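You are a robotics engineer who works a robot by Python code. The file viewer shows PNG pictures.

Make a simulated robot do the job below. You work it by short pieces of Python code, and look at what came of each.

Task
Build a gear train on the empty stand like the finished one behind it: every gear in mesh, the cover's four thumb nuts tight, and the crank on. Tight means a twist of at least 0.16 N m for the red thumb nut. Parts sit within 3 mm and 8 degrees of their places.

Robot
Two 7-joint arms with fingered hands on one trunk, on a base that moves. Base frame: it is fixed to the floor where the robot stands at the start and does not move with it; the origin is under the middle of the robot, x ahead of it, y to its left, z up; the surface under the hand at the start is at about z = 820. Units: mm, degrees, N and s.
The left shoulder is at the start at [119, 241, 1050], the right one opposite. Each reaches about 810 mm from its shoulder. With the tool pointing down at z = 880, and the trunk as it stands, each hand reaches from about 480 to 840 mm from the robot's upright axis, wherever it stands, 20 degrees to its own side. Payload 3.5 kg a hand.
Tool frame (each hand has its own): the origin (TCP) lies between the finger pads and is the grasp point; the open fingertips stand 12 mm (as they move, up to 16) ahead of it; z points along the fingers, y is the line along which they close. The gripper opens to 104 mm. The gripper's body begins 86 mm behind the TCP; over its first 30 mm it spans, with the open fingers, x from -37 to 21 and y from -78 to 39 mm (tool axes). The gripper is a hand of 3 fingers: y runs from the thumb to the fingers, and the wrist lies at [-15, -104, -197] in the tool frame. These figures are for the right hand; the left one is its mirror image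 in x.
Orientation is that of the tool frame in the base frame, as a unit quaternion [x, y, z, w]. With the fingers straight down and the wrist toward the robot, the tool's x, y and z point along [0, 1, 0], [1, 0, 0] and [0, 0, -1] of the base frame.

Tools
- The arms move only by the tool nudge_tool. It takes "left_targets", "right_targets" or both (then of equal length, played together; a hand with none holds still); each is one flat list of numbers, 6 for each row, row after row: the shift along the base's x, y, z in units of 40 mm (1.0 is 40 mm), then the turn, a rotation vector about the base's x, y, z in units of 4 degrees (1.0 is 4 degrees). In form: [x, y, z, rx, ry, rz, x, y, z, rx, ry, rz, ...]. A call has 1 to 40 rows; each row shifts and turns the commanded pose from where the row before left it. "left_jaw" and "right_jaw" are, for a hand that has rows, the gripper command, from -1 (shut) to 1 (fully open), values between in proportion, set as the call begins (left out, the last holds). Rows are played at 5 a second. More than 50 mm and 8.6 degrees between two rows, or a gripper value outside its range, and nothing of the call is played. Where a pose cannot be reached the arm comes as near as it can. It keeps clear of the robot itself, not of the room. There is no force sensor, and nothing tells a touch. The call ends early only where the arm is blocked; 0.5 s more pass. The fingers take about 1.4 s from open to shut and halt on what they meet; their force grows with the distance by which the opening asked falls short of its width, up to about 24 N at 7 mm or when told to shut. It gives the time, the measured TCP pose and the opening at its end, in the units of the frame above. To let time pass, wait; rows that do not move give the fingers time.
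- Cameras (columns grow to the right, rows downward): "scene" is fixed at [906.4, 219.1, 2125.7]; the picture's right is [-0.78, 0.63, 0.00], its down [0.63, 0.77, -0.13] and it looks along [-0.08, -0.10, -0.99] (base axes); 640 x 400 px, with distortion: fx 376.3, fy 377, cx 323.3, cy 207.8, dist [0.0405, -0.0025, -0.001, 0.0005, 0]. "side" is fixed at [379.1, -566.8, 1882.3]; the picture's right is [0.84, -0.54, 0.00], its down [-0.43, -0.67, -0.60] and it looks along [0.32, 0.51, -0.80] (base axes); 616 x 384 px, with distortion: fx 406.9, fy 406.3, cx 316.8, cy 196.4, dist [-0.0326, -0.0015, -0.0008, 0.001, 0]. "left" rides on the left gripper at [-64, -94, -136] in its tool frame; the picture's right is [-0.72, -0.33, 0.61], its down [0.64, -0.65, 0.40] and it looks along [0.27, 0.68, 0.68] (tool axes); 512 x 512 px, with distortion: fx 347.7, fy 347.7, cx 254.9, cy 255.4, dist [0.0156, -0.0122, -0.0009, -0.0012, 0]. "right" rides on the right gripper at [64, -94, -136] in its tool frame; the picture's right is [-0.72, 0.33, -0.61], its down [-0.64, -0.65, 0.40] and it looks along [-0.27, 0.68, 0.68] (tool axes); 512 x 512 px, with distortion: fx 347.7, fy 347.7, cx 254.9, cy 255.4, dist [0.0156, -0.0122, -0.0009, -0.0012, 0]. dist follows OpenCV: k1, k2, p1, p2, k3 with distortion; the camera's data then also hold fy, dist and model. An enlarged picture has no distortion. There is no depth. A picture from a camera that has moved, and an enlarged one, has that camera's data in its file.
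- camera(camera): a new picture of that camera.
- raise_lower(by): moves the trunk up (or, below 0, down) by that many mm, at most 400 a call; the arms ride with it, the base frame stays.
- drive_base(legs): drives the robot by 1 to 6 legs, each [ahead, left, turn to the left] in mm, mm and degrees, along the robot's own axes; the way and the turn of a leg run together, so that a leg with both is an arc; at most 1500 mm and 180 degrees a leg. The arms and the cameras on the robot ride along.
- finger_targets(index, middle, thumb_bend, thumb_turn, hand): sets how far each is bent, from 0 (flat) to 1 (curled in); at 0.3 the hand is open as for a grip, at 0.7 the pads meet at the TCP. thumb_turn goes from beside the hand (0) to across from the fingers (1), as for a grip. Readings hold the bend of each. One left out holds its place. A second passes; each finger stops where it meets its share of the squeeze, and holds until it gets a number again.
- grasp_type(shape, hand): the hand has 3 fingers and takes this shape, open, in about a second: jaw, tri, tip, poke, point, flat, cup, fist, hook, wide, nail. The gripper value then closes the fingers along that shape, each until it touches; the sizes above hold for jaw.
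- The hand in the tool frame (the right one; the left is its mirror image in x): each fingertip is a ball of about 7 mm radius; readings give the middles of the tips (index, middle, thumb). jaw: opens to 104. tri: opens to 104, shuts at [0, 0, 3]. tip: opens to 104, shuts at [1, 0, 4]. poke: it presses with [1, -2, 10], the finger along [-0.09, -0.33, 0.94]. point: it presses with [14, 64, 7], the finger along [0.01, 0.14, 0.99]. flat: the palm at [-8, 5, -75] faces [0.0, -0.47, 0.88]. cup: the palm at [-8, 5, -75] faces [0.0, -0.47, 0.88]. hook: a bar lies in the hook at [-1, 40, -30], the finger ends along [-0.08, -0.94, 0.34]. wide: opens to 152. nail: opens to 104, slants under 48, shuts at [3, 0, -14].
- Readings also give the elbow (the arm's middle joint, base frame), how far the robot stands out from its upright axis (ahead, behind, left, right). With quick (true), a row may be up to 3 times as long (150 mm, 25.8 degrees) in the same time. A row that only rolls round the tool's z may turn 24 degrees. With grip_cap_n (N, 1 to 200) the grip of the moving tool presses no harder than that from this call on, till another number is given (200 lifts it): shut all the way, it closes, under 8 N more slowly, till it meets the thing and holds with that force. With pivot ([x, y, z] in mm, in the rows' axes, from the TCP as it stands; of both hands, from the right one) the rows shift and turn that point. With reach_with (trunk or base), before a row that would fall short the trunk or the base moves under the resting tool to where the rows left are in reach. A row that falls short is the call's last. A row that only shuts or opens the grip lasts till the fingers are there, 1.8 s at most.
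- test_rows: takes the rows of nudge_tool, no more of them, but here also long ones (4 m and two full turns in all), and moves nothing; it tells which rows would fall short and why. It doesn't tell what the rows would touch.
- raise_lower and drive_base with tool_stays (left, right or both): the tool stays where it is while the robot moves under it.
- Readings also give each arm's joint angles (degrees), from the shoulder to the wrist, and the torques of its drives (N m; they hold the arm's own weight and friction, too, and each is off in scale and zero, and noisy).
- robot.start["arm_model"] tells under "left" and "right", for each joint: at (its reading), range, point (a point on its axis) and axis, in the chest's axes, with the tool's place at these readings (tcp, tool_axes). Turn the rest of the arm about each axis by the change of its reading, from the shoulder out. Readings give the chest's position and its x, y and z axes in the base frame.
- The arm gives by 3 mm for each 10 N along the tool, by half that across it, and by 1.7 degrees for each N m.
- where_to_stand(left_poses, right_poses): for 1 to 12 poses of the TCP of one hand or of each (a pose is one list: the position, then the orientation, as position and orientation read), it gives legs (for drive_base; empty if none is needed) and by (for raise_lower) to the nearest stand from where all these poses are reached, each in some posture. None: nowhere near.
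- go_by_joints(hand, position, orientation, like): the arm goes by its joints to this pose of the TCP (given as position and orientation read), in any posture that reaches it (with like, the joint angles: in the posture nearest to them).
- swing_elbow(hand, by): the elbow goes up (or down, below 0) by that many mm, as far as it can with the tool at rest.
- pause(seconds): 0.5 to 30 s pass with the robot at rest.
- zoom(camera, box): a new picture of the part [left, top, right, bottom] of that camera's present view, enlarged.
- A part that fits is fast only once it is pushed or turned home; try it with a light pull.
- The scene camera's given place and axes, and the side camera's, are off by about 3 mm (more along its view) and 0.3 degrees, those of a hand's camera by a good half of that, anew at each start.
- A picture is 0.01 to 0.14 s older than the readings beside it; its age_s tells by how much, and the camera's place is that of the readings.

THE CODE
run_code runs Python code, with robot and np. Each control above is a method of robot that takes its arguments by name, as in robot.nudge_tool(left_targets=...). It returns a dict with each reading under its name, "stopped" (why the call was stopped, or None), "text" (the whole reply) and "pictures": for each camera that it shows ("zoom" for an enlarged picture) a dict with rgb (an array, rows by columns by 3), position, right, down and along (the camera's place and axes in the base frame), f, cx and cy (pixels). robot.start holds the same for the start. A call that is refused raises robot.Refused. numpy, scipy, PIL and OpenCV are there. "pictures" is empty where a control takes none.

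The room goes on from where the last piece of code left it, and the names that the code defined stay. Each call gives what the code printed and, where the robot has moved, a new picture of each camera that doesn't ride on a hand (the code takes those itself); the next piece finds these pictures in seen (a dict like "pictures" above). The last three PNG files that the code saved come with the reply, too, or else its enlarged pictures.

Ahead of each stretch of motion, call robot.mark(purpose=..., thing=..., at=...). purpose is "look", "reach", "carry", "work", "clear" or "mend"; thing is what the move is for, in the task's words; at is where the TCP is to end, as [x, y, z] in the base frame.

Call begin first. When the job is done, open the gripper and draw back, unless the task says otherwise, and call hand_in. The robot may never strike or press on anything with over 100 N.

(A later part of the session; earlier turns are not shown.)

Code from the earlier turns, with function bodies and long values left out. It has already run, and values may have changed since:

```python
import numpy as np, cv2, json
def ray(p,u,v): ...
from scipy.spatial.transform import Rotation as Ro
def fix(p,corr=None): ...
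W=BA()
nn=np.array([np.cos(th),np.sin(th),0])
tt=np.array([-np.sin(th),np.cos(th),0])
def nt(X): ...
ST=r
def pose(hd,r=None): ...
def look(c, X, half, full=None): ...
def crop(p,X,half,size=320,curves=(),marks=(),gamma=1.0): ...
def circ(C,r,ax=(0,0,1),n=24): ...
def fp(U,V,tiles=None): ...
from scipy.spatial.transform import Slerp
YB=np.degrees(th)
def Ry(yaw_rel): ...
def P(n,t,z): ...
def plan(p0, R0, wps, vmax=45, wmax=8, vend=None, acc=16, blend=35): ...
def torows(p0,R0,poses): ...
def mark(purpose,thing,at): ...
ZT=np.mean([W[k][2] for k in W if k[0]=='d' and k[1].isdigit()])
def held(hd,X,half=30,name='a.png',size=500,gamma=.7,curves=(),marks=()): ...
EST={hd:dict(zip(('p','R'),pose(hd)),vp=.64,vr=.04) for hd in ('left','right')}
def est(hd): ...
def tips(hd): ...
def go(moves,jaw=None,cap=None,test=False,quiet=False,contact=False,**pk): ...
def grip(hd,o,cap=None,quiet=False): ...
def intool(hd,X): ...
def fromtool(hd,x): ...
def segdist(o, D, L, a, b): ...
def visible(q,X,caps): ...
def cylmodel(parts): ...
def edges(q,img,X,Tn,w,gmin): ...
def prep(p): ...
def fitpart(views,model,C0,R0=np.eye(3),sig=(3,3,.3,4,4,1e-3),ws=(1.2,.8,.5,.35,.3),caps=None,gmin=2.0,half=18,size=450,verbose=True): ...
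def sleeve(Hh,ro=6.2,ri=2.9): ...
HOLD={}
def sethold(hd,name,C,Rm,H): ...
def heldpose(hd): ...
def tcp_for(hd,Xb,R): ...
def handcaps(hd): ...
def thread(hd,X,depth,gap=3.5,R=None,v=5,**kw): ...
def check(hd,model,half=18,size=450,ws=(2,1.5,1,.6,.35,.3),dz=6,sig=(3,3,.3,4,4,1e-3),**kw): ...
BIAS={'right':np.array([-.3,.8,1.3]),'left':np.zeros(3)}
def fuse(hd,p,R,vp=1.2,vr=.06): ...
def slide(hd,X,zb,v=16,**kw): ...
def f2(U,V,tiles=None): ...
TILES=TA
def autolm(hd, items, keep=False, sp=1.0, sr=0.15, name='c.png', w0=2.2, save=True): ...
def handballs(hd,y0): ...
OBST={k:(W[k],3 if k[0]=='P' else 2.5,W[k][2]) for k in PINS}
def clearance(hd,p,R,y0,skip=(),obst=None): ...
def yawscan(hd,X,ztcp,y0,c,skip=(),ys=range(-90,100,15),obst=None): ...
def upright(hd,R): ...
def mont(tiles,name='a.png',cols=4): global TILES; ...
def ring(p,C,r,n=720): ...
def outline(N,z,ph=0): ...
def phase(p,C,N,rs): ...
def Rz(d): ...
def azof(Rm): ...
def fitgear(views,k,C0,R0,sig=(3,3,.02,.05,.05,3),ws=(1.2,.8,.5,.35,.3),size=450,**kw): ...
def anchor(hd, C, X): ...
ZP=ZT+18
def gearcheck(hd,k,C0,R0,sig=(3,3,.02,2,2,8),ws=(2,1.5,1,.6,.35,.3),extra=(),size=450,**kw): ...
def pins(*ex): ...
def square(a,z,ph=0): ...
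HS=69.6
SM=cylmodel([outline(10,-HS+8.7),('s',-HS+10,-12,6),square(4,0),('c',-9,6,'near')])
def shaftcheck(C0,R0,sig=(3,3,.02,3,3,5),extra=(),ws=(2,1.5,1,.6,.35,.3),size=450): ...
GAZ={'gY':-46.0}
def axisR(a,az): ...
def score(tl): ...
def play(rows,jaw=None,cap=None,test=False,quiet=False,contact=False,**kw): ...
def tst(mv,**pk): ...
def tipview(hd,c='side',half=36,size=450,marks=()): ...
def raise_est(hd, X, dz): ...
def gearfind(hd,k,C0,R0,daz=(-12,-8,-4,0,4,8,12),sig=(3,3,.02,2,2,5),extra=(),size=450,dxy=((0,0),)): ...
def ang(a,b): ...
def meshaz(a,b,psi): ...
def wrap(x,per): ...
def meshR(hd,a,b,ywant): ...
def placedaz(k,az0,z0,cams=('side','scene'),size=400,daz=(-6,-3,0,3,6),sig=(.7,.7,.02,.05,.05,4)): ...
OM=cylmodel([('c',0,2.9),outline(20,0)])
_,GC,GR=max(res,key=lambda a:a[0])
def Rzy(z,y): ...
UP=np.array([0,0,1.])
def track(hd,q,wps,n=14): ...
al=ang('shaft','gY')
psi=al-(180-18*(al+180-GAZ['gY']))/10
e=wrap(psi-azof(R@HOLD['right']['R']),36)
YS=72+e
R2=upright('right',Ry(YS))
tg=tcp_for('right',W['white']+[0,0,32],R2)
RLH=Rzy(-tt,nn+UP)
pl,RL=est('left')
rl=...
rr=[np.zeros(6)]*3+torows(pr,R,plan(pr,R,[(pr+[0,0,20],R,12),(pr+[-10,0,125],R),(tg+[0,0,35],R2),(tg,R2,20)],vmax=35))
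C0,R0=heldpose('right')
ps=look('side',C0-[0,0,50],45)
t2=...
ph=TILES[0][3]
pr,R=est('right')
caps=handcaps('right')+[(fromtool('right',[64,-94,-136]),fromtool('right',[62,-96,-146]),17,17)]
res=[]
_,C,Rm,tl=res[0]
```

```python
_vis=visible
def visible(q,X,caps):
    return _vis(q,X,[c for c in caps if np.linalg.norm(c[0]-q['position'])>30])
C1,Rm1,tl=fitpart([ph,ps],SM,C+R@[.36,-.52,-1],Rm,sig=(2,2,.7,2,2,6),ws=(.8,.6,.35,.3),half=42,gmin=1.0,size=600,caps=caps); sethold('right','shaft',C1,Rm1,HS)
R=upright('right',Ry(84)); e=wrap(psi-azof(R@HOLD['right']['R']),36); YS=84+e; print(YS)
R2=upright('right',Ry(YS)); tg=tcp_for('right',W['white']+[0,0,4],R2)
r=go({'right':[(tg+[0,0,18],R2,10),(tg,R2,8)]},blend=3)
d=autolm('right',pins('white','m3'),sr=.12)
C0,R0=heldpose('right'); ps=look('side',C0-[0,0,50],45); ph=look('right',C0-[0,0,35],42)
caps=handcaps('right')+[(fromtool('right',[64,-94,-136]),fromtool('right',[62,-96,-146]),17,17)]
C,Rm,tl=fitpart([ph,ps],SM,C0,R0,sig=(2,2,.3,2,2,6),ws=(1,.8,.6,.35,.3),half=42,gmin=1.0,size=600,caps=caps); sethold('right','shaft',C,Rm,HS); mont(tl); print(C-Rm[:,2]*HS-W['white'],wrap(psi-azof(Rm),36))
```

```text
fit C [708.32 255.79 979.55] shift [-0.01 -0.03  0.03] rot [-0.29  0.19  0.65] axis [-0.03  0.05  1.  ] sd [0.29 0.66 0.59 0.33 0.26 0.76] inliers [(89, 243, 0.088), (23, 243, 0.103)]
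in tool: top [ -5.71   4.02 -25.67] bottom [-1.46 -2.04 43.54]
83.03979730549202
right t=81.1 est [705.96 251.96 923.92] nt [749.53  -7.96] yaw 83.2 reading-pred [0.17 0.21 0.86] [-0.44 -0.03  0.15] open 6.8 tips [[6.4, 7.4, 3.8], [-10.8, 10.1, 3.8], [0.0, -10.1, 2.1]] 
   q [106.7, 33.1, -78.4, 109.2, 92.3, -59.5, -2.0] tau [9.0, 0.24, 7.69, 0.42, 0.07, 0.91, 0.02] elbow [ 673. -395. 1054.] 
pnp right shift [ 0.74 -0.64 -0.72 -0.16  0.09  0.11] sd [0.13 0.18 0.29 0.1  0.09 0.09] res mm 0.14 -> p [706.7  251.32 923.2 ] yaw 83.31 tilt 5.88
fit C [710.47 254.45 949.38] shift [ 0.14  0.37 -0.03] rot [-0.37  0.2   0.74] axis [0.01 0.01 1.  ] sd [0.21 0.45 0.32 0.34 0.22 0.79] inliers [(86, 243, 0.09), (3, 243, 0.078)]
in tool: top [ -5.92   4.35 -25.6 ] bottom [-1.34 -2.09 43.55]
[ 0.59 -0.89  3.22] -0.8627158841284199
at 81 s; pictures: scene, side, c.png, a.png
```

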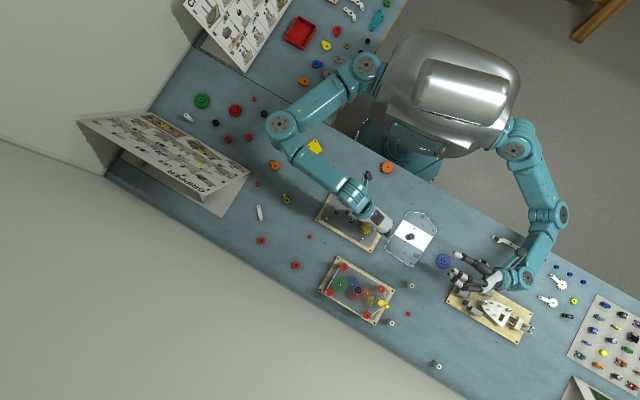

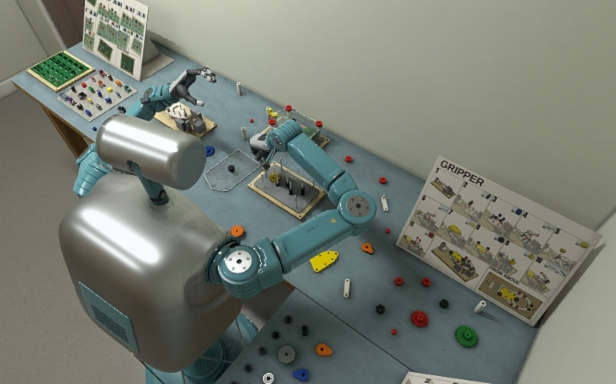

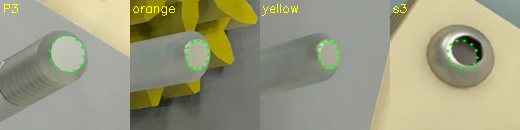

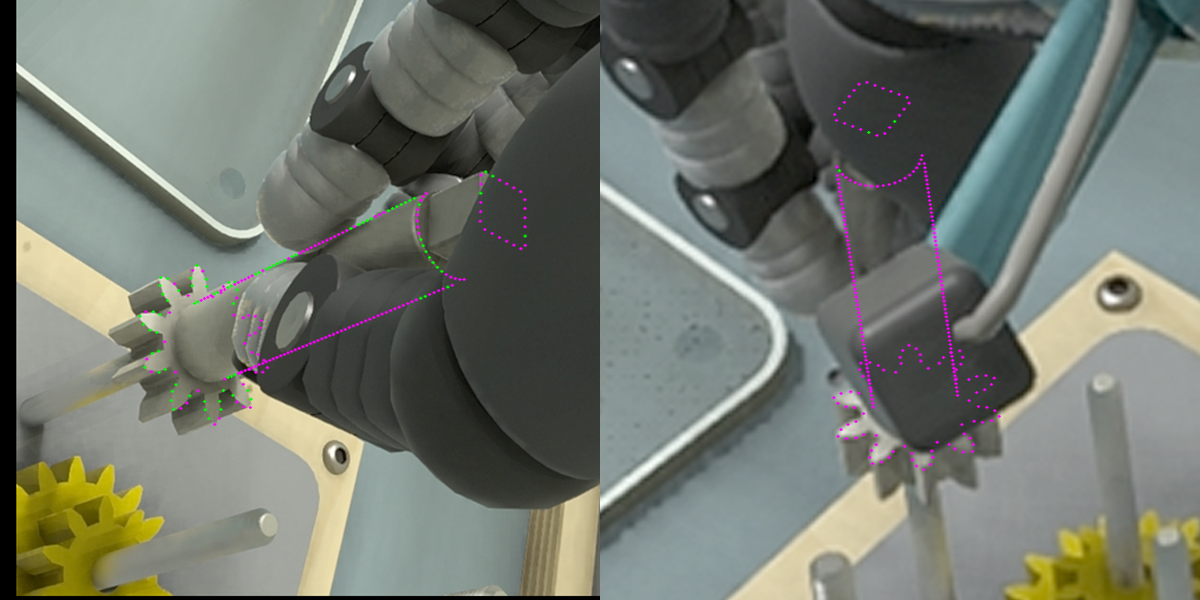

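```python
R2=Rz(-.8)@upright('right',est('right')[1])
r=thread('right',W['white']+[.15,-.15,0],9,gap=2.5,R=R2,v=4)
C,Rm,tl=shaftcheck(*heldpose('right'),size=500,ws=(1.2,1,.6,.35,.3)); print(HOLD['right']['c'],intool('right',C-Rm[:,2]*HS))
mont(tl+[held('side',W['white']-[0,0,10],45,size=500)])
```

```text
right t=82.9 est [705.97 251.65 910.99] nt [749.43  -8.25] yaw 82.6 reading-pred [-1.2   0.23  2.56] [-0.28 -0.31  0.13] open 6.8 tips [[6.4, 7.4, 3.8], [-10.8, 10.1, 3.8], [0.0, -10.1, 2.1]] 
   q [105.4, 33.6, -79.3, 110.9, 89.1, -57.9, -0.2] tau [8.96, 0.46, 8.0, -0.25, 0.12, 0.72, 0.04] elbow [ 673. -393. 1053.] 
fit C [709.77 254.65 937.21] shift [ 0.13  0.17 -0.  ] rot [-0.19  0.14 -0.07] axis [0. 0. 1.] sd [0.21 0.26 0.02 0.28 0.27 0.78] inliers [(93, 243, 0.094)]
   az -150.2 in tool [ -6.08   4.48 -25.58]
[ -5.92   4.35 -25.6 ] [-1.29 -2.15 43.54]
at 83 s; pictures: scene, side, a.png
```

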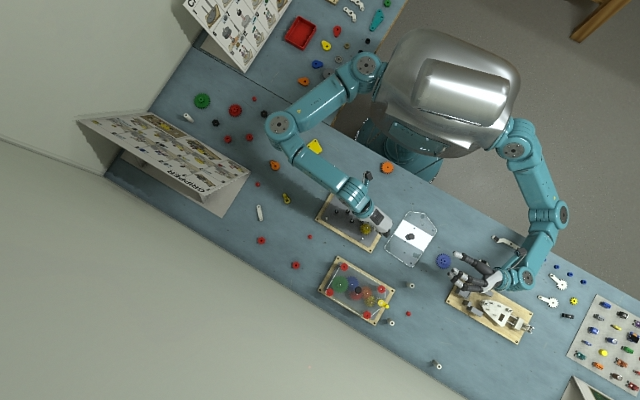

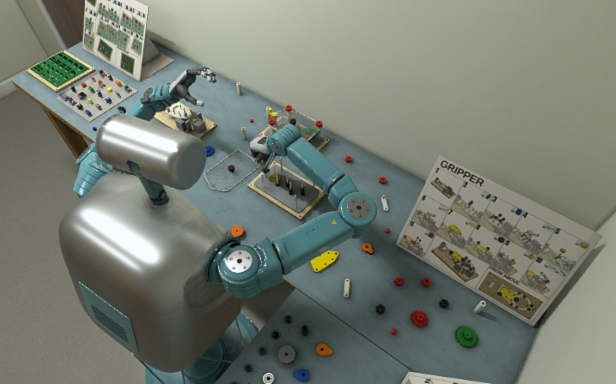

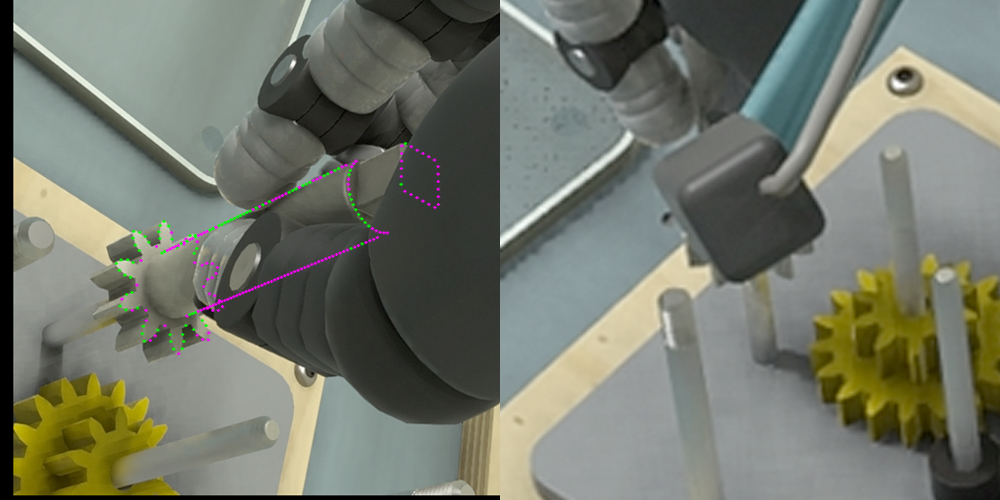

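```python
sethold('right','shaft',C,Rm,HS)
p,R=est('right'); b=tcp_for('right',[*W['white'][:2],ZP+.3],R)
r=go({'right':[(b+[0,0,11],R,8),(b,R,3)]},blend=2)
C,Rm,tl=shaftcheck(*heldpose('right'),size=600,ws=(1.2,1,.6,.35,.3)); print(HOLD['right']['c'],intool('right',C-Rm[:,2]*HS))
mont(tl+[held('right',(W['white']+W['yellow'])/2*[1,1,0]+[0,0,ZP+6],26,size=600)])
```

```text
in tool: top [ -6.08   4.48 -25.58] bottom [-1.29 -2.15 43.54]
right t=84.7 est [705.86 251.9  881.11] nt [749.42  -7.99] yaw 82.6 reading-pred [-0.57  0.7   3.4 ] [-0.26 -0.29  0.12] open 6.8 tips [[6.4, 7.4, 3.8], [-10.8, 10.1, 3.8], [0.0, -10.1, 2.1]] 
   q [102.1, 34.0, -81.0, 111.4, 85.5, -55.5, -0.4] tau [8.89, 0.44, 7.74, 0.56, 0.02, 0.8, 0.04] elbow [ 669. -399. 1037.] 
fit C [710.06 254.41 907.34] shift [ 0.41 -0.49 -0.  ] rot [ 0.38  1.42 -0.16] axis [ 0.03 -0.    1.  ] sd [0.16 0.29 0.02 0.33 0.22 0.85] inliers [(86, 243, 0.088)]
   az -150.3 in tool [ -6.38   3.91 -25.61]
[ -6.08   4.48 -25.58] [-0.01 -1.88 43.45]
at 85 s; pictures: scene, side, a.png
```

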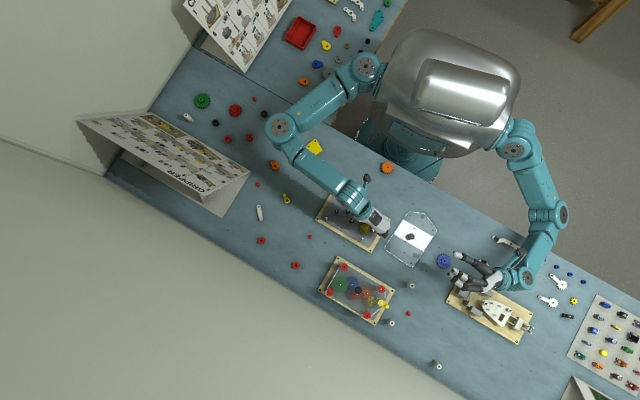

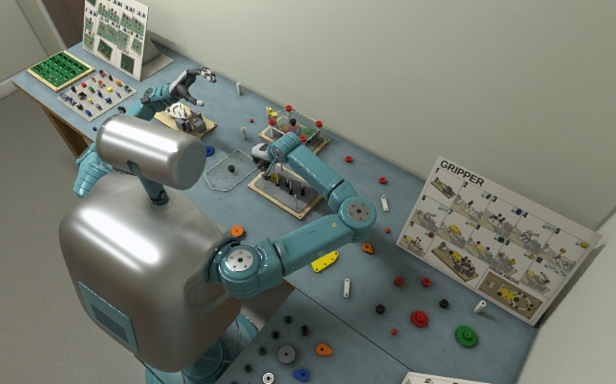

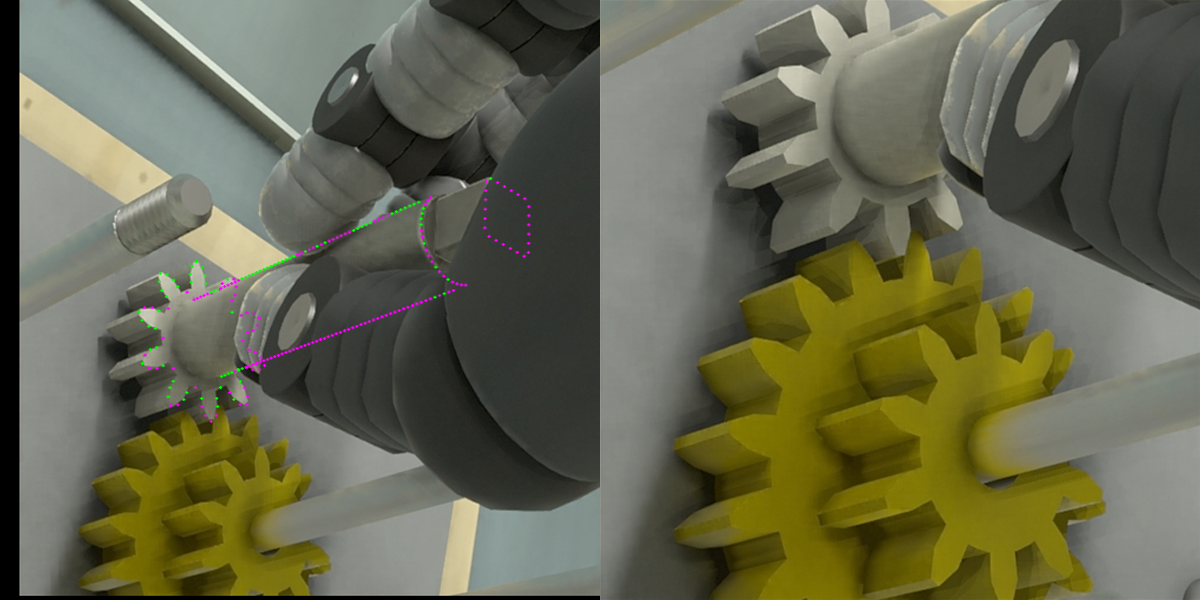

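```python
def turn_rows(hd,axis_pt,deg,step=6,dz=0,R0p=None):
    p,R=R0p or est(hd); n=max(1,int(np.ceil(abs(deg)/step))); poses=[]
    for i in range(1,n+1):
        Q=Rz(deg*i/n); c=np.array([axis_pt[0],axis_pt[1],0]); poses.append((Q@(p-c)+c+[0,0,dz*i/n],Q@R))
    return torows(p,R,poses)
mark('work','white input shaft with pinion',est('right')[0])
r=play({'right':turn_rows('right',W['white'],-9.5,5)},quiet=True)
mark('clear','white input shaft with pinion',est('right')[0])
r=grip('right',25,quiet=True)
C,Rm,tl=shaftcheck(np.array([*W['white'][:2],ZP+HS]),Rz(-159.8),sig=(.7,.7,.02,.5,.5,5),size=400); GAZ['shaft']=azof(Rm)
az,tl2=placedaz('gY',GAZ['gY']+5.3,ZP+17,cams=('right',)); GAZ['gY']=az; mont(tl+tl2)
OBST['shaft']=(W['white'],6,ZP+70)
pr,R=est('right'); RRH=Rzy(tt,nn-UP)
for dn in (110,140,170):
  for yw in (20,45,70):
    g=W['gOf']+nn*dn
    print(dn,yw,tst({'right':[(pr+[0,0,70],R),(g+[0,0,110],Ry(yw)),(g,Ry(yw)),(g+[0,0,90],Ry(yw)),(P(640+dn,30,1090),RRH)]},blend=0))
```

```text
fit C [708.39 254.33 906.93] shift [-1.14 -0.31 -0.  ] rot [-0.2   0.17  0.15] axis [0. 0. 1.] sd [0.19 0.21 0.02 0.3  0.25 1.12] inliers [(96, 243, 0.097)]
   az -159.6 in tool [ -4.82   3.97 -25.19]
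gY az -45.2 [-0.72 -1.08 -0.  ] [(253, -45.3), (282, -45.2), (173, -40.2), (159, -39.5), (177, -35.2)]
110 20 right hand would fall short: row 12 (row 12: joint 4 at its end (1 is at the shoulder); short by 45.0 mm and 0.0 degrees; another posture of the arm reaches the last pose; with reach_with the robot looks for a 
110 45 ok
110 70 ok
140 20 ok
140 45 ok
140 70 ok
170 20 ok
170 45 ok
170 70 ok
at 87 s; pictures: scene, side, a.png
```

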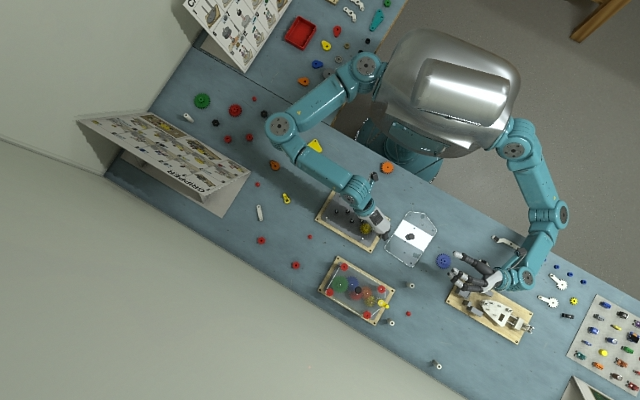

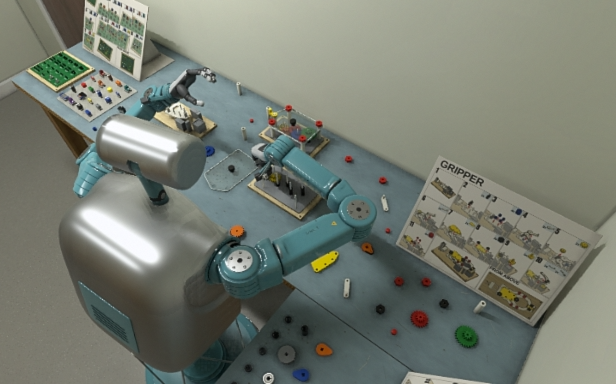

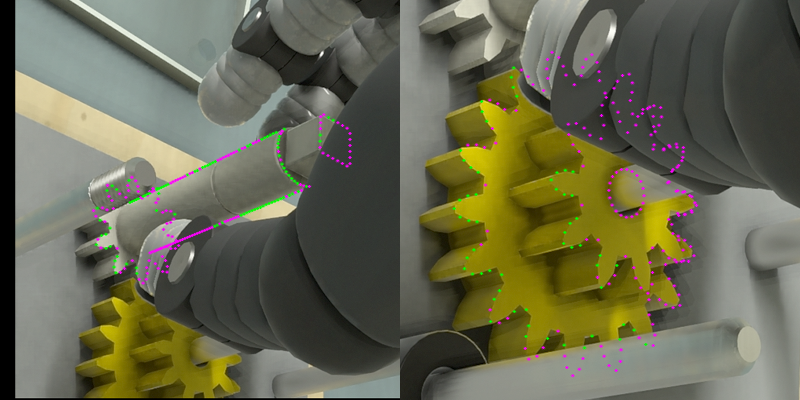

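```python
def drive(legs,**kw):
    global ST
    r=robot.drive_base(legs=[[float(x) for x in l] for l in legs],**kw); ST=r
    for hd in ('left','right'):
        p,R=pose(hd); EST[hd].update(p=p-BIAS[hd],R=R,vp=1.2,vr=.06)
    print('base',nt(np.array([*r['robot x, y, heading'][:2],0]))[:2],r['robot x, y, heading'][2],r['stopped'],'L',nt(est('left')[0]),'R',nt(est('right')[0]))
g=W['gOf']+nn*120; g[2]=ZT+125
mark('mend','orange gear',W['gOf']+[0,0,108])
r=go({'right':[(pr+[0,0,85],R),(g,Ry(60))]},blend=20,quiet=True)
hd_=np.radians(ST['robot x, y, heading'][2]); v=-120*nn; drive([[v@[np.cos(hd_),np.sin(hd_),0],v@[-np.sin(hd_),np.cos(hd_),0],0]])
R2=Ry(60); tg=W['gOf']-R2@[-2.2,.8,0]; tg[2]=ZT+42
r=go({'right':[(tg+[0,0,25],R2),(tg,R2,15)]},jaw={'right':58},blend=10)
ph=look('right',W['gOf'],32); t1=crop(ph,W['gOf'],32,450,marks=[W['gOf']])
az,tl2=placedaz('gY',GAZ['gY']+2,ZP+17,cams=('scene',),size=450); GAZ['gY']=az
mont([t1]+tl2+[tipview('right',half=50)])
```

```text
base [128.89 -49.04] 25.9 None L [ 635.05  209.44 1090.4 ] R [543.95 -70.43 944.9 ]
right t=91.9 est [531.82 119.9  861.78] nt [540.45 -71.59] yaw 60.1 reading-pred [ 0.08 -0.25  2.17] [ 0.1  -0.12  0.23] open 56.9 tips [[5.8, 37.4, 3.2], [-11.7, 36.1, 4.0], [0.0, -37.5, 3.6]] 
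   q [103.8, 44.9, -85.0, 140.2, 65.9, -65.8, 45.4] tau [7.26, 0.2, 6.26, 0.71, -0.23, 0.57, 0.09] elbow [ 525. -445. 1044.] 
gY az -44.5 [ 0.45 -0.4  -0.  ] [(630, -44.5), (629, -44.6), (630, -44.5), (641, -44.5), (253, -33.8)]
at 92 s; pictures: scene, side, a.png
```

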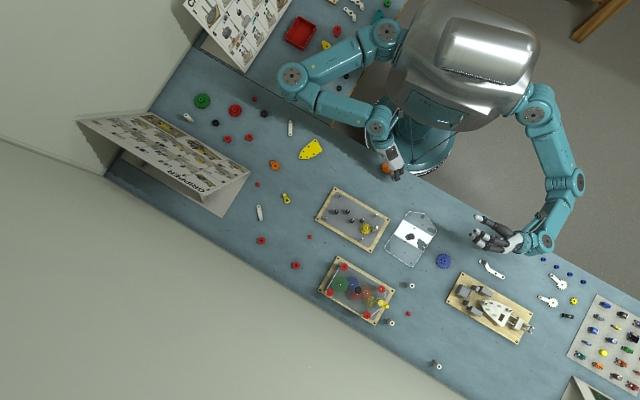

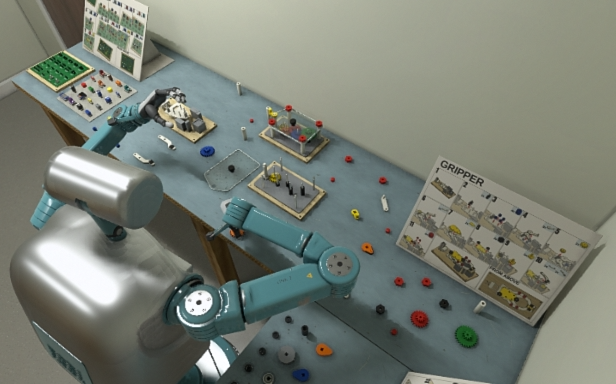

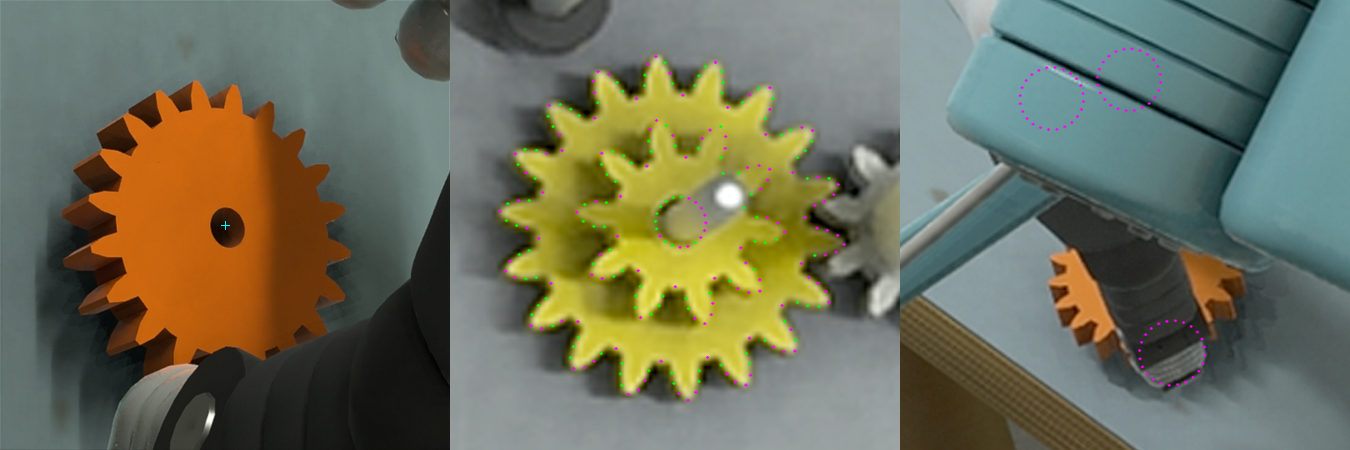

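```python
def flatfind(hd,C0,R0,daz=(-6,-3,0,3,6),sig=(2,2,.02,1.5,1.5,4),size=450,extra=()):
    ph=look(hd,C0,31); res=[]
    for a in daz:
        C,Rm,tl=fitpart([ph]+list(extra),OM,C0,R0@Rz(a),sig=sig,ws=(2,1.5,1,.6,.35,.3),half=31,size=size,verbose=False); res.append((score(tl),C,Rm,tl))
    s,C,Rm,tl=max(res,key=lambda a:a[0]); print('score',s,'C',C,'in tool',intool(hd,C),'axis',est(hd)[1].T@Rm[:,2],'az %.1f'%azof(Rm)); return C,Rm,tl
C,Rm,tl=flatfind('right',W['gOf'],GR,daz=(0,),sig=(2,2,.02,.05,.05,2)); anchor('right',C,W['gOf'])
tg=W['gOf']-R2@[-2.3,.6,0]; tg[2]=ZT+16.3
r=go({'right':[(tg,R2,10)]})
C,Rm,tl=flatfind('right',W['gOf'],GR,daz=(0,),sig=(2,2,.02,.05,.05,2))
if np.linalg.norm(intool('right',C)[:2]-[-2.3,.6])<1.8:
    r=grip('right',28,12)
    C,Rm,tl2=flatfind('right',C,Rm); tl+=tl2
mont(tl)
```

```text
score 445 C [534.39 120.7  836.33] in tool [-2.37  1.18 25.46] axis [-0.  0. -1.] az 15.0
anchor right [-0.46  0.17  0.  ]
right t=93.1 est [531.85 120.82 835.23] nt [540.8  -70.74] yaw 59.9 reading-pred [0.54 1.24 0.17] [ 0.1  -0.12 -0.35] open 56.9 tips [[5.8, 37.4, 3.2], [-11.7, 36.1, 4.0], [0.0, -37.5, 3.6]] 
   q [101.4, 44.9, -88.8, 140.2, 59.9, -64.1, 46.9] tau [6.98, -0.07, 6.25, 0.98, -0.19, 0.58, 0.03] elbow [ 523. -447. 1031.] 
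score 394 C [533.99 121.37 836.33] in tool [-2.01  0.91 -1.09] axis [-0.  0. -1.] az 15.5
right t=94.4 est [531.97 120.86 835.07] nt [540.92 -70.73] yaw 59.8 reading-pred [0.15 0.98 0.67] [ 0.07 -0.08 -0.22] open 36.1 tips [[5.5, 25.8, 4.3], [-10.8, 24.6, 3.7], [-0.7, -26.2, 2.6]] 
   q [101.4, 44.9, -88.8, 140.2, 59.9, -64.1, 46.9] tau [7.17, -0.18, 6.41, 1.12, -0.16, 0.57, 0.07] elbow [ 523. -447. 1031.] 
score 416 C [533.01 121.71 836.33] in tool [-0.88  1.01 -1.26] axis [ 0.01  0.03 -1.  ] az 14.1
at 94 s; pictures: scene, side, a.png
```

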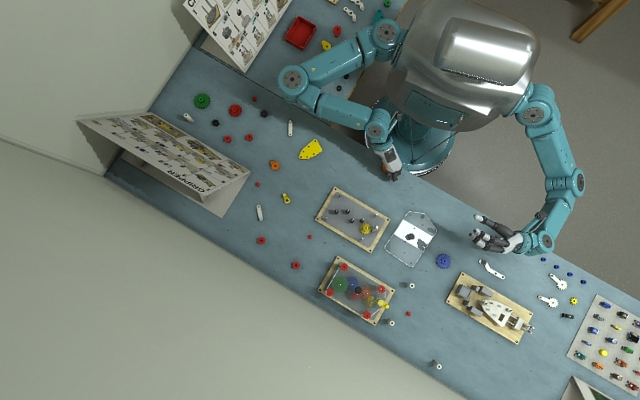

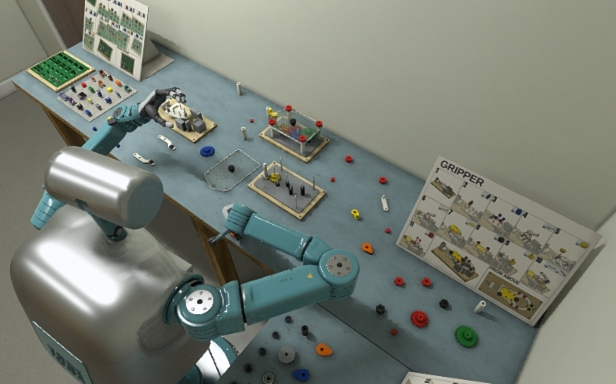

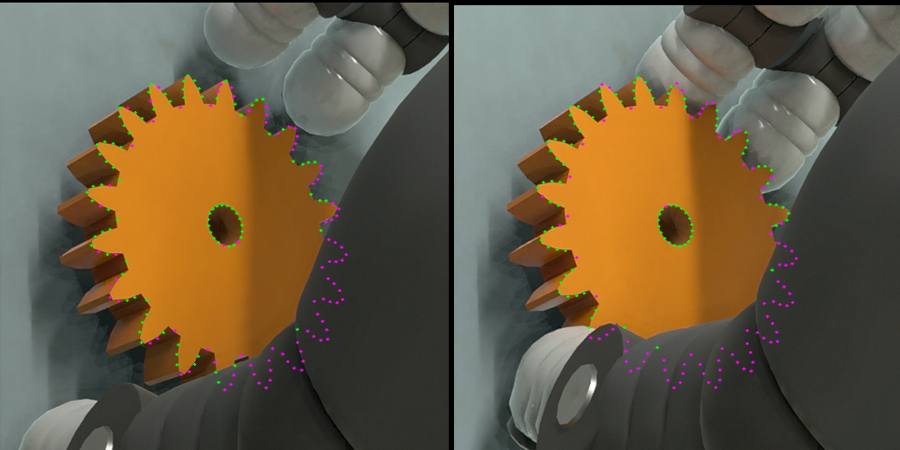

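```python
sethold('right','gOflat',C,Rm,17)
pr,R=est('right'); G=P(640,30,1090)
# the gear's upright frame: origin at the pinion's top, z out of the pinion
Rg=RRH@HOLD['right']['R']@np.diag([1,-1,-1.]); Cg=G+RRH@HOLD['right']['c']+Rg[:,2]*17
RLH=Rzy(-Rg[:,2],nn+UP); tl_=Cg-RLH@[2.0,.8,-8.2+35]
mv={'right':[(pr+[0,0,20],R,10),(pr+nn*10+[0,0,110],R),(G,RRH)],'left':[(tl_+tt*90,RLH,10),(tl_,RLH,10)]}
mark('mend','orange gear',G)
r=go(mv,vmax=35,jaw={'left':60})
C1,Rm1,tl=flatfind('right',*heldpose('right'),daz=(0,),sig=(1,1,1,2,2,3))
pr,R=est('right'); Rg=R@HOLD['right']['R']@np.diag([1,-1,-1.]); Cg=pr+R@HOLD['right']['c']+Rg[:,2]*17
t1=held('left',Cg-Rg[:,2]*8,36,size=450,marks=[Cg]); t2=held('scene',Cg,70,size=450,marks=[Cg]); mont(tl+[t1,t2])
```

```text
in tool: top [-0.88  1.01 -1.26] bottom [-1.01  0.54 15.74]
right t=99.3 est [ 589.43  249.61 1089.97] nt [639.39  30.17] yaw 0.0 reading-pred [-2.16  0.64  1.2 ] [ 0.24 -0.24 -0.07] open 35.9 tips [[5.5, 25.8, 4.3], [-10.8, 24.6, 3.7], [-0.7, -26.2, 2.6]] 
   q [106.6, 40.6, -67.9, 125.1, 67.9, -52.2, 166.1] tau [8.5, -0.96, 7.31, -0.55, -0.32, 0.76, -0.01] elbow [ 532. -428. 1064.] 
left t=99.3 est [ 572.36  288.43 1090.18] nt [636.81  72.5 ] yaw 0.7 reading-pred [0.04 1.13 0.86] [-0.25  0.01 -0.06] open 60.1 tips [[-5.9, 37.2, 3.8], [10.4, 37.4, 4.3], [0.3, -38.6, 2.3]] 
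   q [50.6, 40.0, -24.5, 117.3, 131.1, -21.5, -9.6] tau [9.16, 2.42, 4.19, 2.72, 0.4, 0.54, -0.05] elbow [364. 399. 867.] 
score 383 C [ 589.59  250.33 1087.3 ] in tool [-1.61  2.17  0.62] axis [ 0.01  0.02 -1.  ] az -159.8
at 99 s; pictures: scene, side, a.png
```

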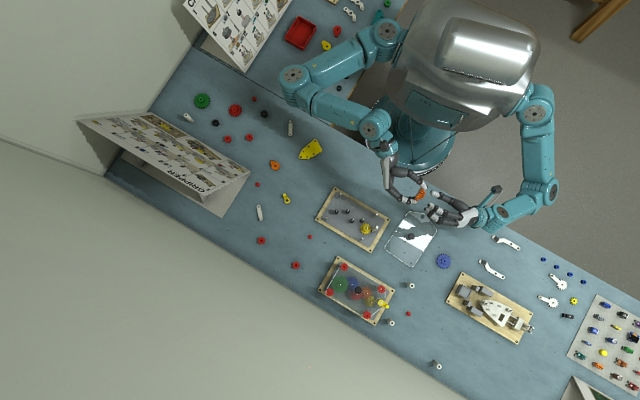

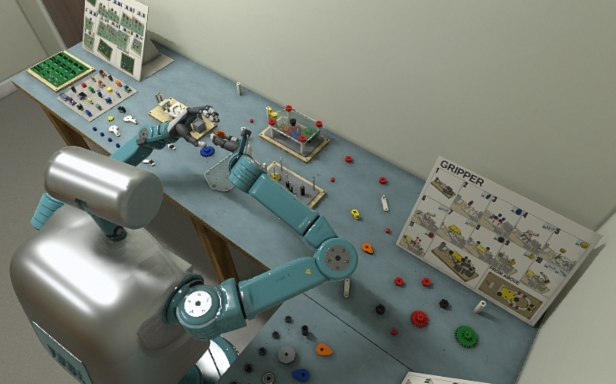

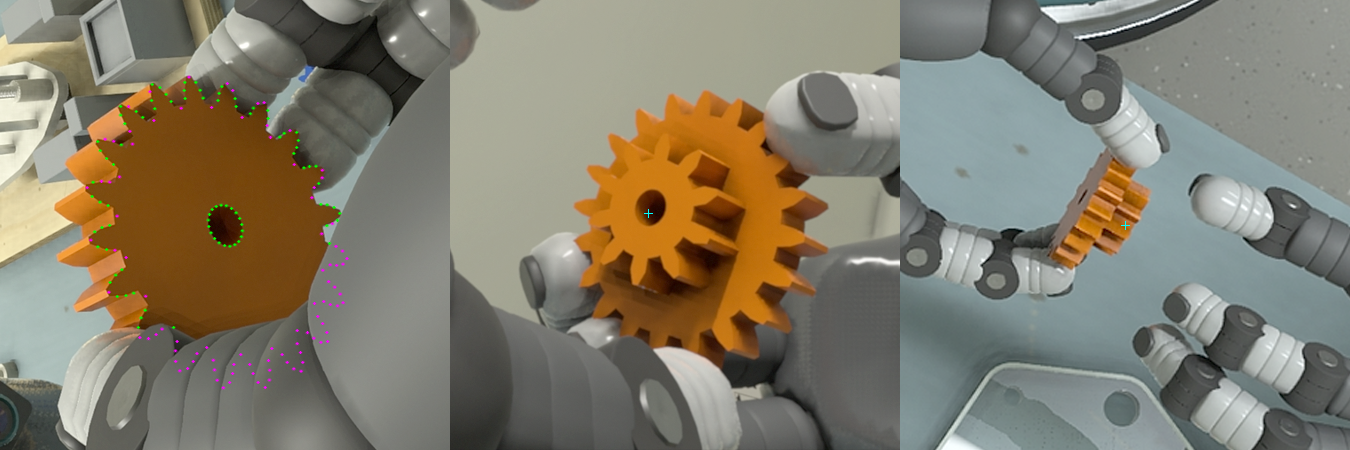

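```python
pL=TILES[1][3]; pS=look('scene',Cg+tt*10,50); pD=look('side',Cg+tt*10,50)
o,dv=ray(*fp(651,207)); C0=o+dv*((Cg-o)@dv)
res=[]
for a in range(0,36,4):
    C,Rm,tl=fitgear([pL],'gO',C0,Rg@Rz(a),sig=(1,1,1,1,1,4),ws=(1.5,1,.6,.35,.3),verbose=False); res.append((score(tl),C,Rm,a))
res.sort(key=lambda a:-a[0]); print([(s,a) for s,_,_,a in res]); _,C,Rm,_=res[0]
C,Rm,tl=fitgear([pL],'gO',C,Rm,sig=(2,2,2,2,2,4),ws=(.6,.35,.3),size=420); print(intool('left',C),est('left')[1].T@Rm[:,2],C-Cg)
def ov(p,half=45,size=420):
    q=fix(p); cv=[circ(T,7,T-q['position']) for T in np.vstack([tips('left'),tips('right')])]+[circ(C,12,Rm[:,2],30),circ(C-9*Rm[:,2],22,Rm[:,2],40),circ(C-17*Rm[:,2],22,Rm[:,2],40)]
    return crop(p,C+tt*8,half,size,curves=cv,gamma=.8)
mont(tl+[ov(pS),ov(pD)])
```

```text
[(675, 16), (649, 20), (526, 32), (508, 0), (491, 4), (391, 8), (341, 24), (314, 28), (269, 12)]
fit C [ 585.13  263.18 1090.01] shift [ 0.54 -0.37  0.05] rot [-0.08 -0.09  0.13] axis [-0.35  0.94  0.  ] sd [1.14 0.78 0.13 0.4  0.36 0.43] inliers [(146, 260, 0.069)]
[ 1.68  1.93 28.19] [ 0.02  0.   -1.  ] [ 1.46 -1.08  1.12]
at 99 s; pictures: a.png
```

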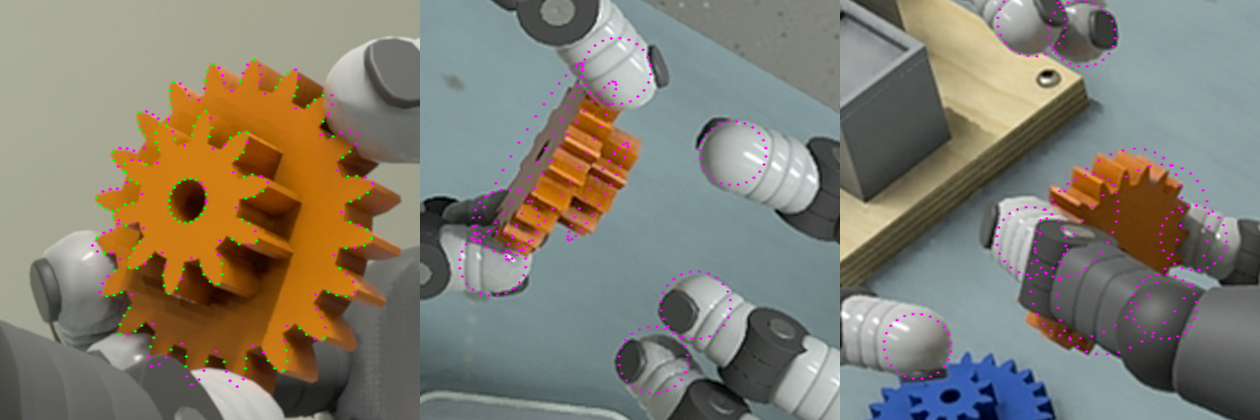

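```python
res=[]
for s in (2,3,4,5):
    C1,Rm1,tl=fitgear([pL,pS,pD],'gO',C-dv*s,Rm,sig=(2,2,2,1,1,2),ws=(.8,.6,.35,.3),size=420,verbose=False); res.append((sum(score([t]) for t in tl),C1,Rm1)); print(res[-1][0],intool('left',C1))
_,C,Rm=max(res,key=lambda a:a[0]); t0=ov(pS)
RLH=Rzy(-Rm[:,2],nn+UP); tl_=C-RLH@[2.0,1.0,-8.4]; pl,RL=est('left')
mark('mend','orange gear',tl_)
r=go({'left':[(tl_-RLH[:,2]*22,RLH,8),(tl_,RLH,8)]},blend=3)
pL=look('left',C-Rm[:,2]*6,30); pS=look('scene',C,50); pD=look('side',C,50)
C1,Rm1,tl=fitgear([pL],'gO',C,Rm,sig=(1,1,1,1,1,2),ws=(1.5,1,.6,.35,.3),size=420); print(intool('left',C1))
mont([t0]+tl+[ov(pS)])
```

```text
939 [ 0.75  0.65 25.85]
1000 [ 0.57  0.46 25.57]
888 [ 0.43  0.2  25.08]
707 [ 0.04 -0.28 24.21]
left t=100.8 est [ 583.35  256.8  1090.04] nt [636.18  39.01] yaw 0.7 reading-pred [-0.    2.47 -0.37] [-0.1  -0.13  0.07] open 59.8 tips [[-5.9, 37.2, 3.8], [10.4, 37.4, 4.3], [0.3, -38.6, 2.3]] 
   q [53.9, 37.4, -30.8, 117.9, 126.9, -16.5, -7.8] tau [10.06, 2.08, 3.95, 2.87, 0.17, 0.69, 0.02] elbow [384. 388. 870.] 
fit C [ 583.2   263.93 1089.84] shift [ 0.73 -1.01  0.06] rot [0.13 0.84 0.04] axis [-0.36  0.93  0.01] sd [1.08 0.6  0.15 0.36 0.41 0.47] inliers [(158, 260, 0.084)]
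[ 1.86  1.56 -6.71]
at 101 s; pictures: scene, side, a.png
```

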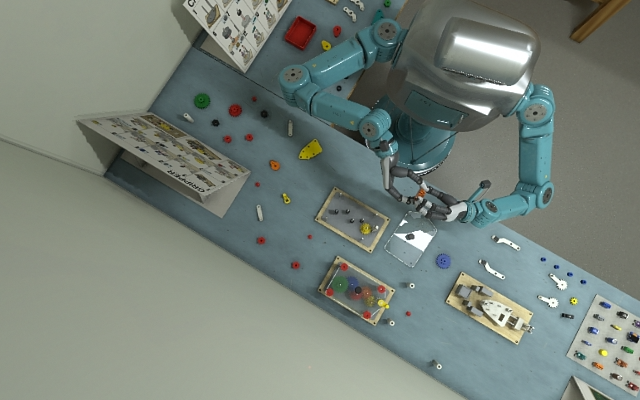

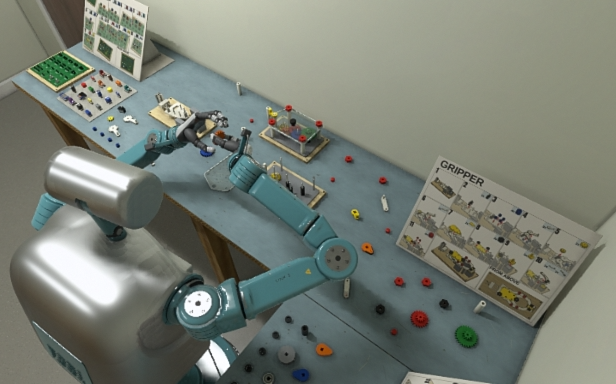

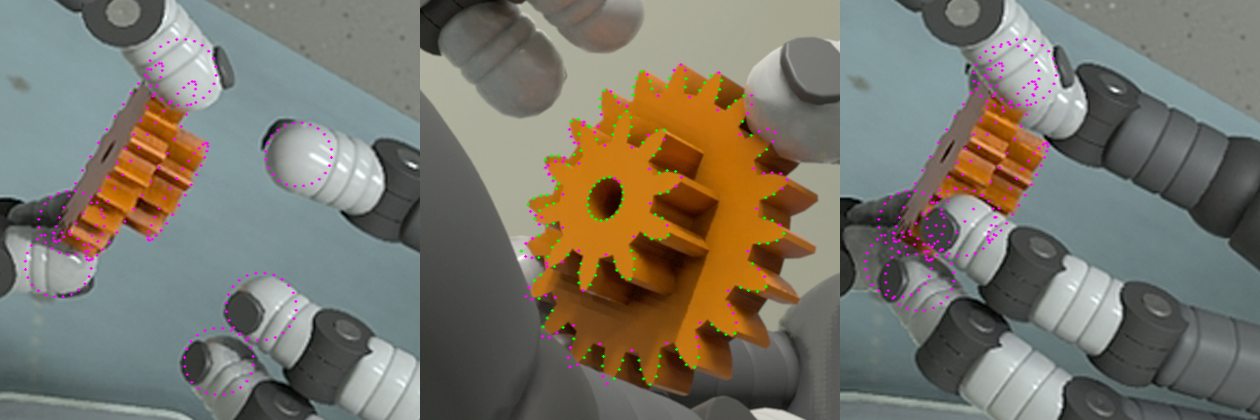

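```python
pl,RL=est('left')
r=go({'left':[(pl+RL[:,2]*2.2,RL)]},quiet=True)
r=grip('left',27,12)
pL=look('left',C-Rm[:,2]*6,30); pS=look('scene',C,50); pD=look('side',C,50)
C1,Rm1,tl=fitgear([pL,pS,pD],'gO',C,Rm,sig=(1.5,1.5,1.5,1.5,1.5,3),ws=(1.5,1,.6,.35,.3),size=420); print(intool('left',C1),est('left')[1].T@Rm1[:,2])
mont(tl)
```

```text
left t=102.7 est [ 583.51  254.23 1089.87] nt [635.43  36.56] yaw 0.7 reading-pred [-0.63  0.39  0.83] [ 0.04 -0.26 -0.02] open 38.0 tips [[-6.5, 25.6, 4.3], [10.5, 25.0, 3.8], [0.2, -25.9, 1.8]] 
   q [54.3, 37.5, -31.5, 118.1, 126.5, -15.8, -7.5] tau [8.79, 1.6, 3.88, 2.72, 0.2, 0.14, -0.1] elbow [383. 387. 870.] 
fit C [ 581.74  265.19 1089.03] shift [-0.73  0.26 -0.75] rot [ 0.57  0.43 -0.78] axis [-0.35  0.94  0.01] sd [0.13 0.07 0.08 0.3  0.32 0.39] inliers [(114, 260, 0.089), (24, 260, 0.08), (18, 260, 0.101)]
[  2.22   1.01 -10.86] [ 0.    0.02 -1.  ]
at 103 s; pictures: scene, side, a.png
```

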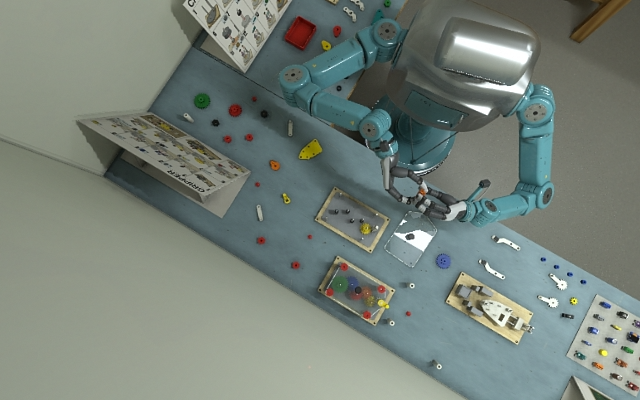

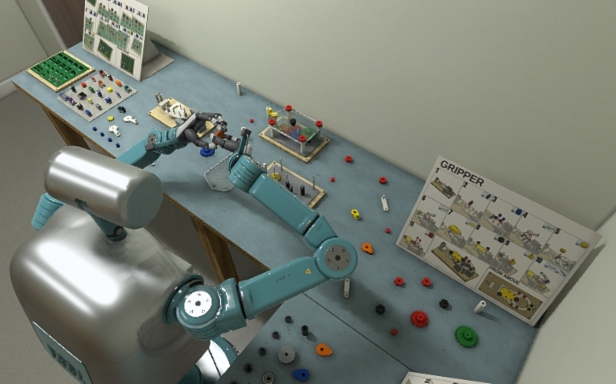

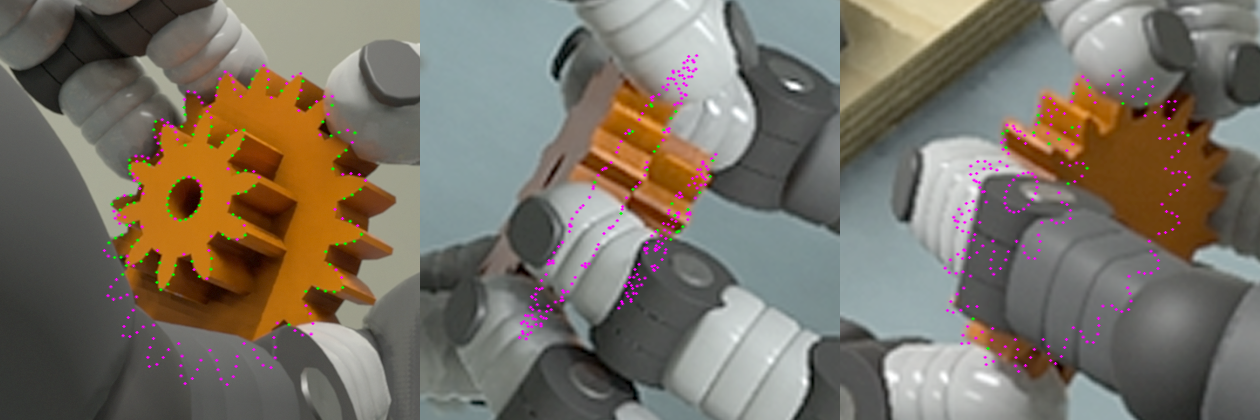

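```python
mark('clear','orange gear',est('right')[0])
r=grip('right',56,quiet=True)
pL=look('left',C1-Rm1[:,2]*6,30)
C2,Rm2,tl=fitgear([pL],'gO',C1,Rm1,sig=(1,.3,1,2,2,3),ws=(1.5,1,.6,.35,.3),size=420); sethold('left','gO',C2,Rm2,17); print(ST['left_grip_width'],ST['left_fingertips'])
for zb in (9,12):
  for yw in range(-25,11,5):
    R=upright('left',Ry(yw)); print(yw,clearance('left',tcp_for('left',[*W['orange'][:2],ZP+zb],R),R,29.5,skip=('orange','k9')),end=' | ')
  print()
RL2=meshR('left','gY','gO',-10); mont(tl)
```

```text
fit C [ 583.34  264.   1088.83] shift [ 1.61 -1.19 -0.2 ] rot [-0.12 -0.37 -0.29] axis [-0.34  0.94  0.01] sd [1.11 0.58 0.16 0.36 0.38 0.42] inliers [(136, 260, 0.07)]
in tool: top [ 3.12  1.63 -9.17] bottom [2.99 1.29 7.82]
36.7 [[-5.3, 24.8, 3.2], [11.3, 24.6, 4.4], [0.2, -25.9, 1.8]]
-25 [(-4.5, 'k18'), (-0.8, 'red')] | -20 [(-1.9, 'k18'), (1.5, 'red')] | -15 [(0.6, 'k18'), (2.9, 'gYw')] | -10 [(1.0, 'gYw'), (3.2, 'k18')] | -5 [(-0.6, 'gYw'), (4.6, 'gYp')] | 0 [(-1.6, 'gYw'), (2.2, 'gYp')] | 5 [(-1.8, 'gYw'), (-0.3, 'gYp')] | 10 [(-2.7, 'gYp'), (-1.8, 'gYw')] | 
-25 [(-4.5, 'k18'), (-0.7, 'red')] | -20 [(-1.9, 'k18'), (1.9, 'red')] | -15 [(0.6, 'k18'), (4.5, 'red')] | -10 [(3.2, 'gYw'), (3.2, 'k18')] | -5 [(2.1, 'gYw'), (4.6, 'gYp')] | 0 [(1.4, 'gYw'), (2.2, 'gYp')] | 5 [(-0.3, 'gYp'), (1.2, 'gYw')] | 10 [(-2.7, 'gYp'), (1.2, 'gYw')] | 
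yaw for mesh -9.454912857439183
at 104 s; pictures: scene, side, a.png
```

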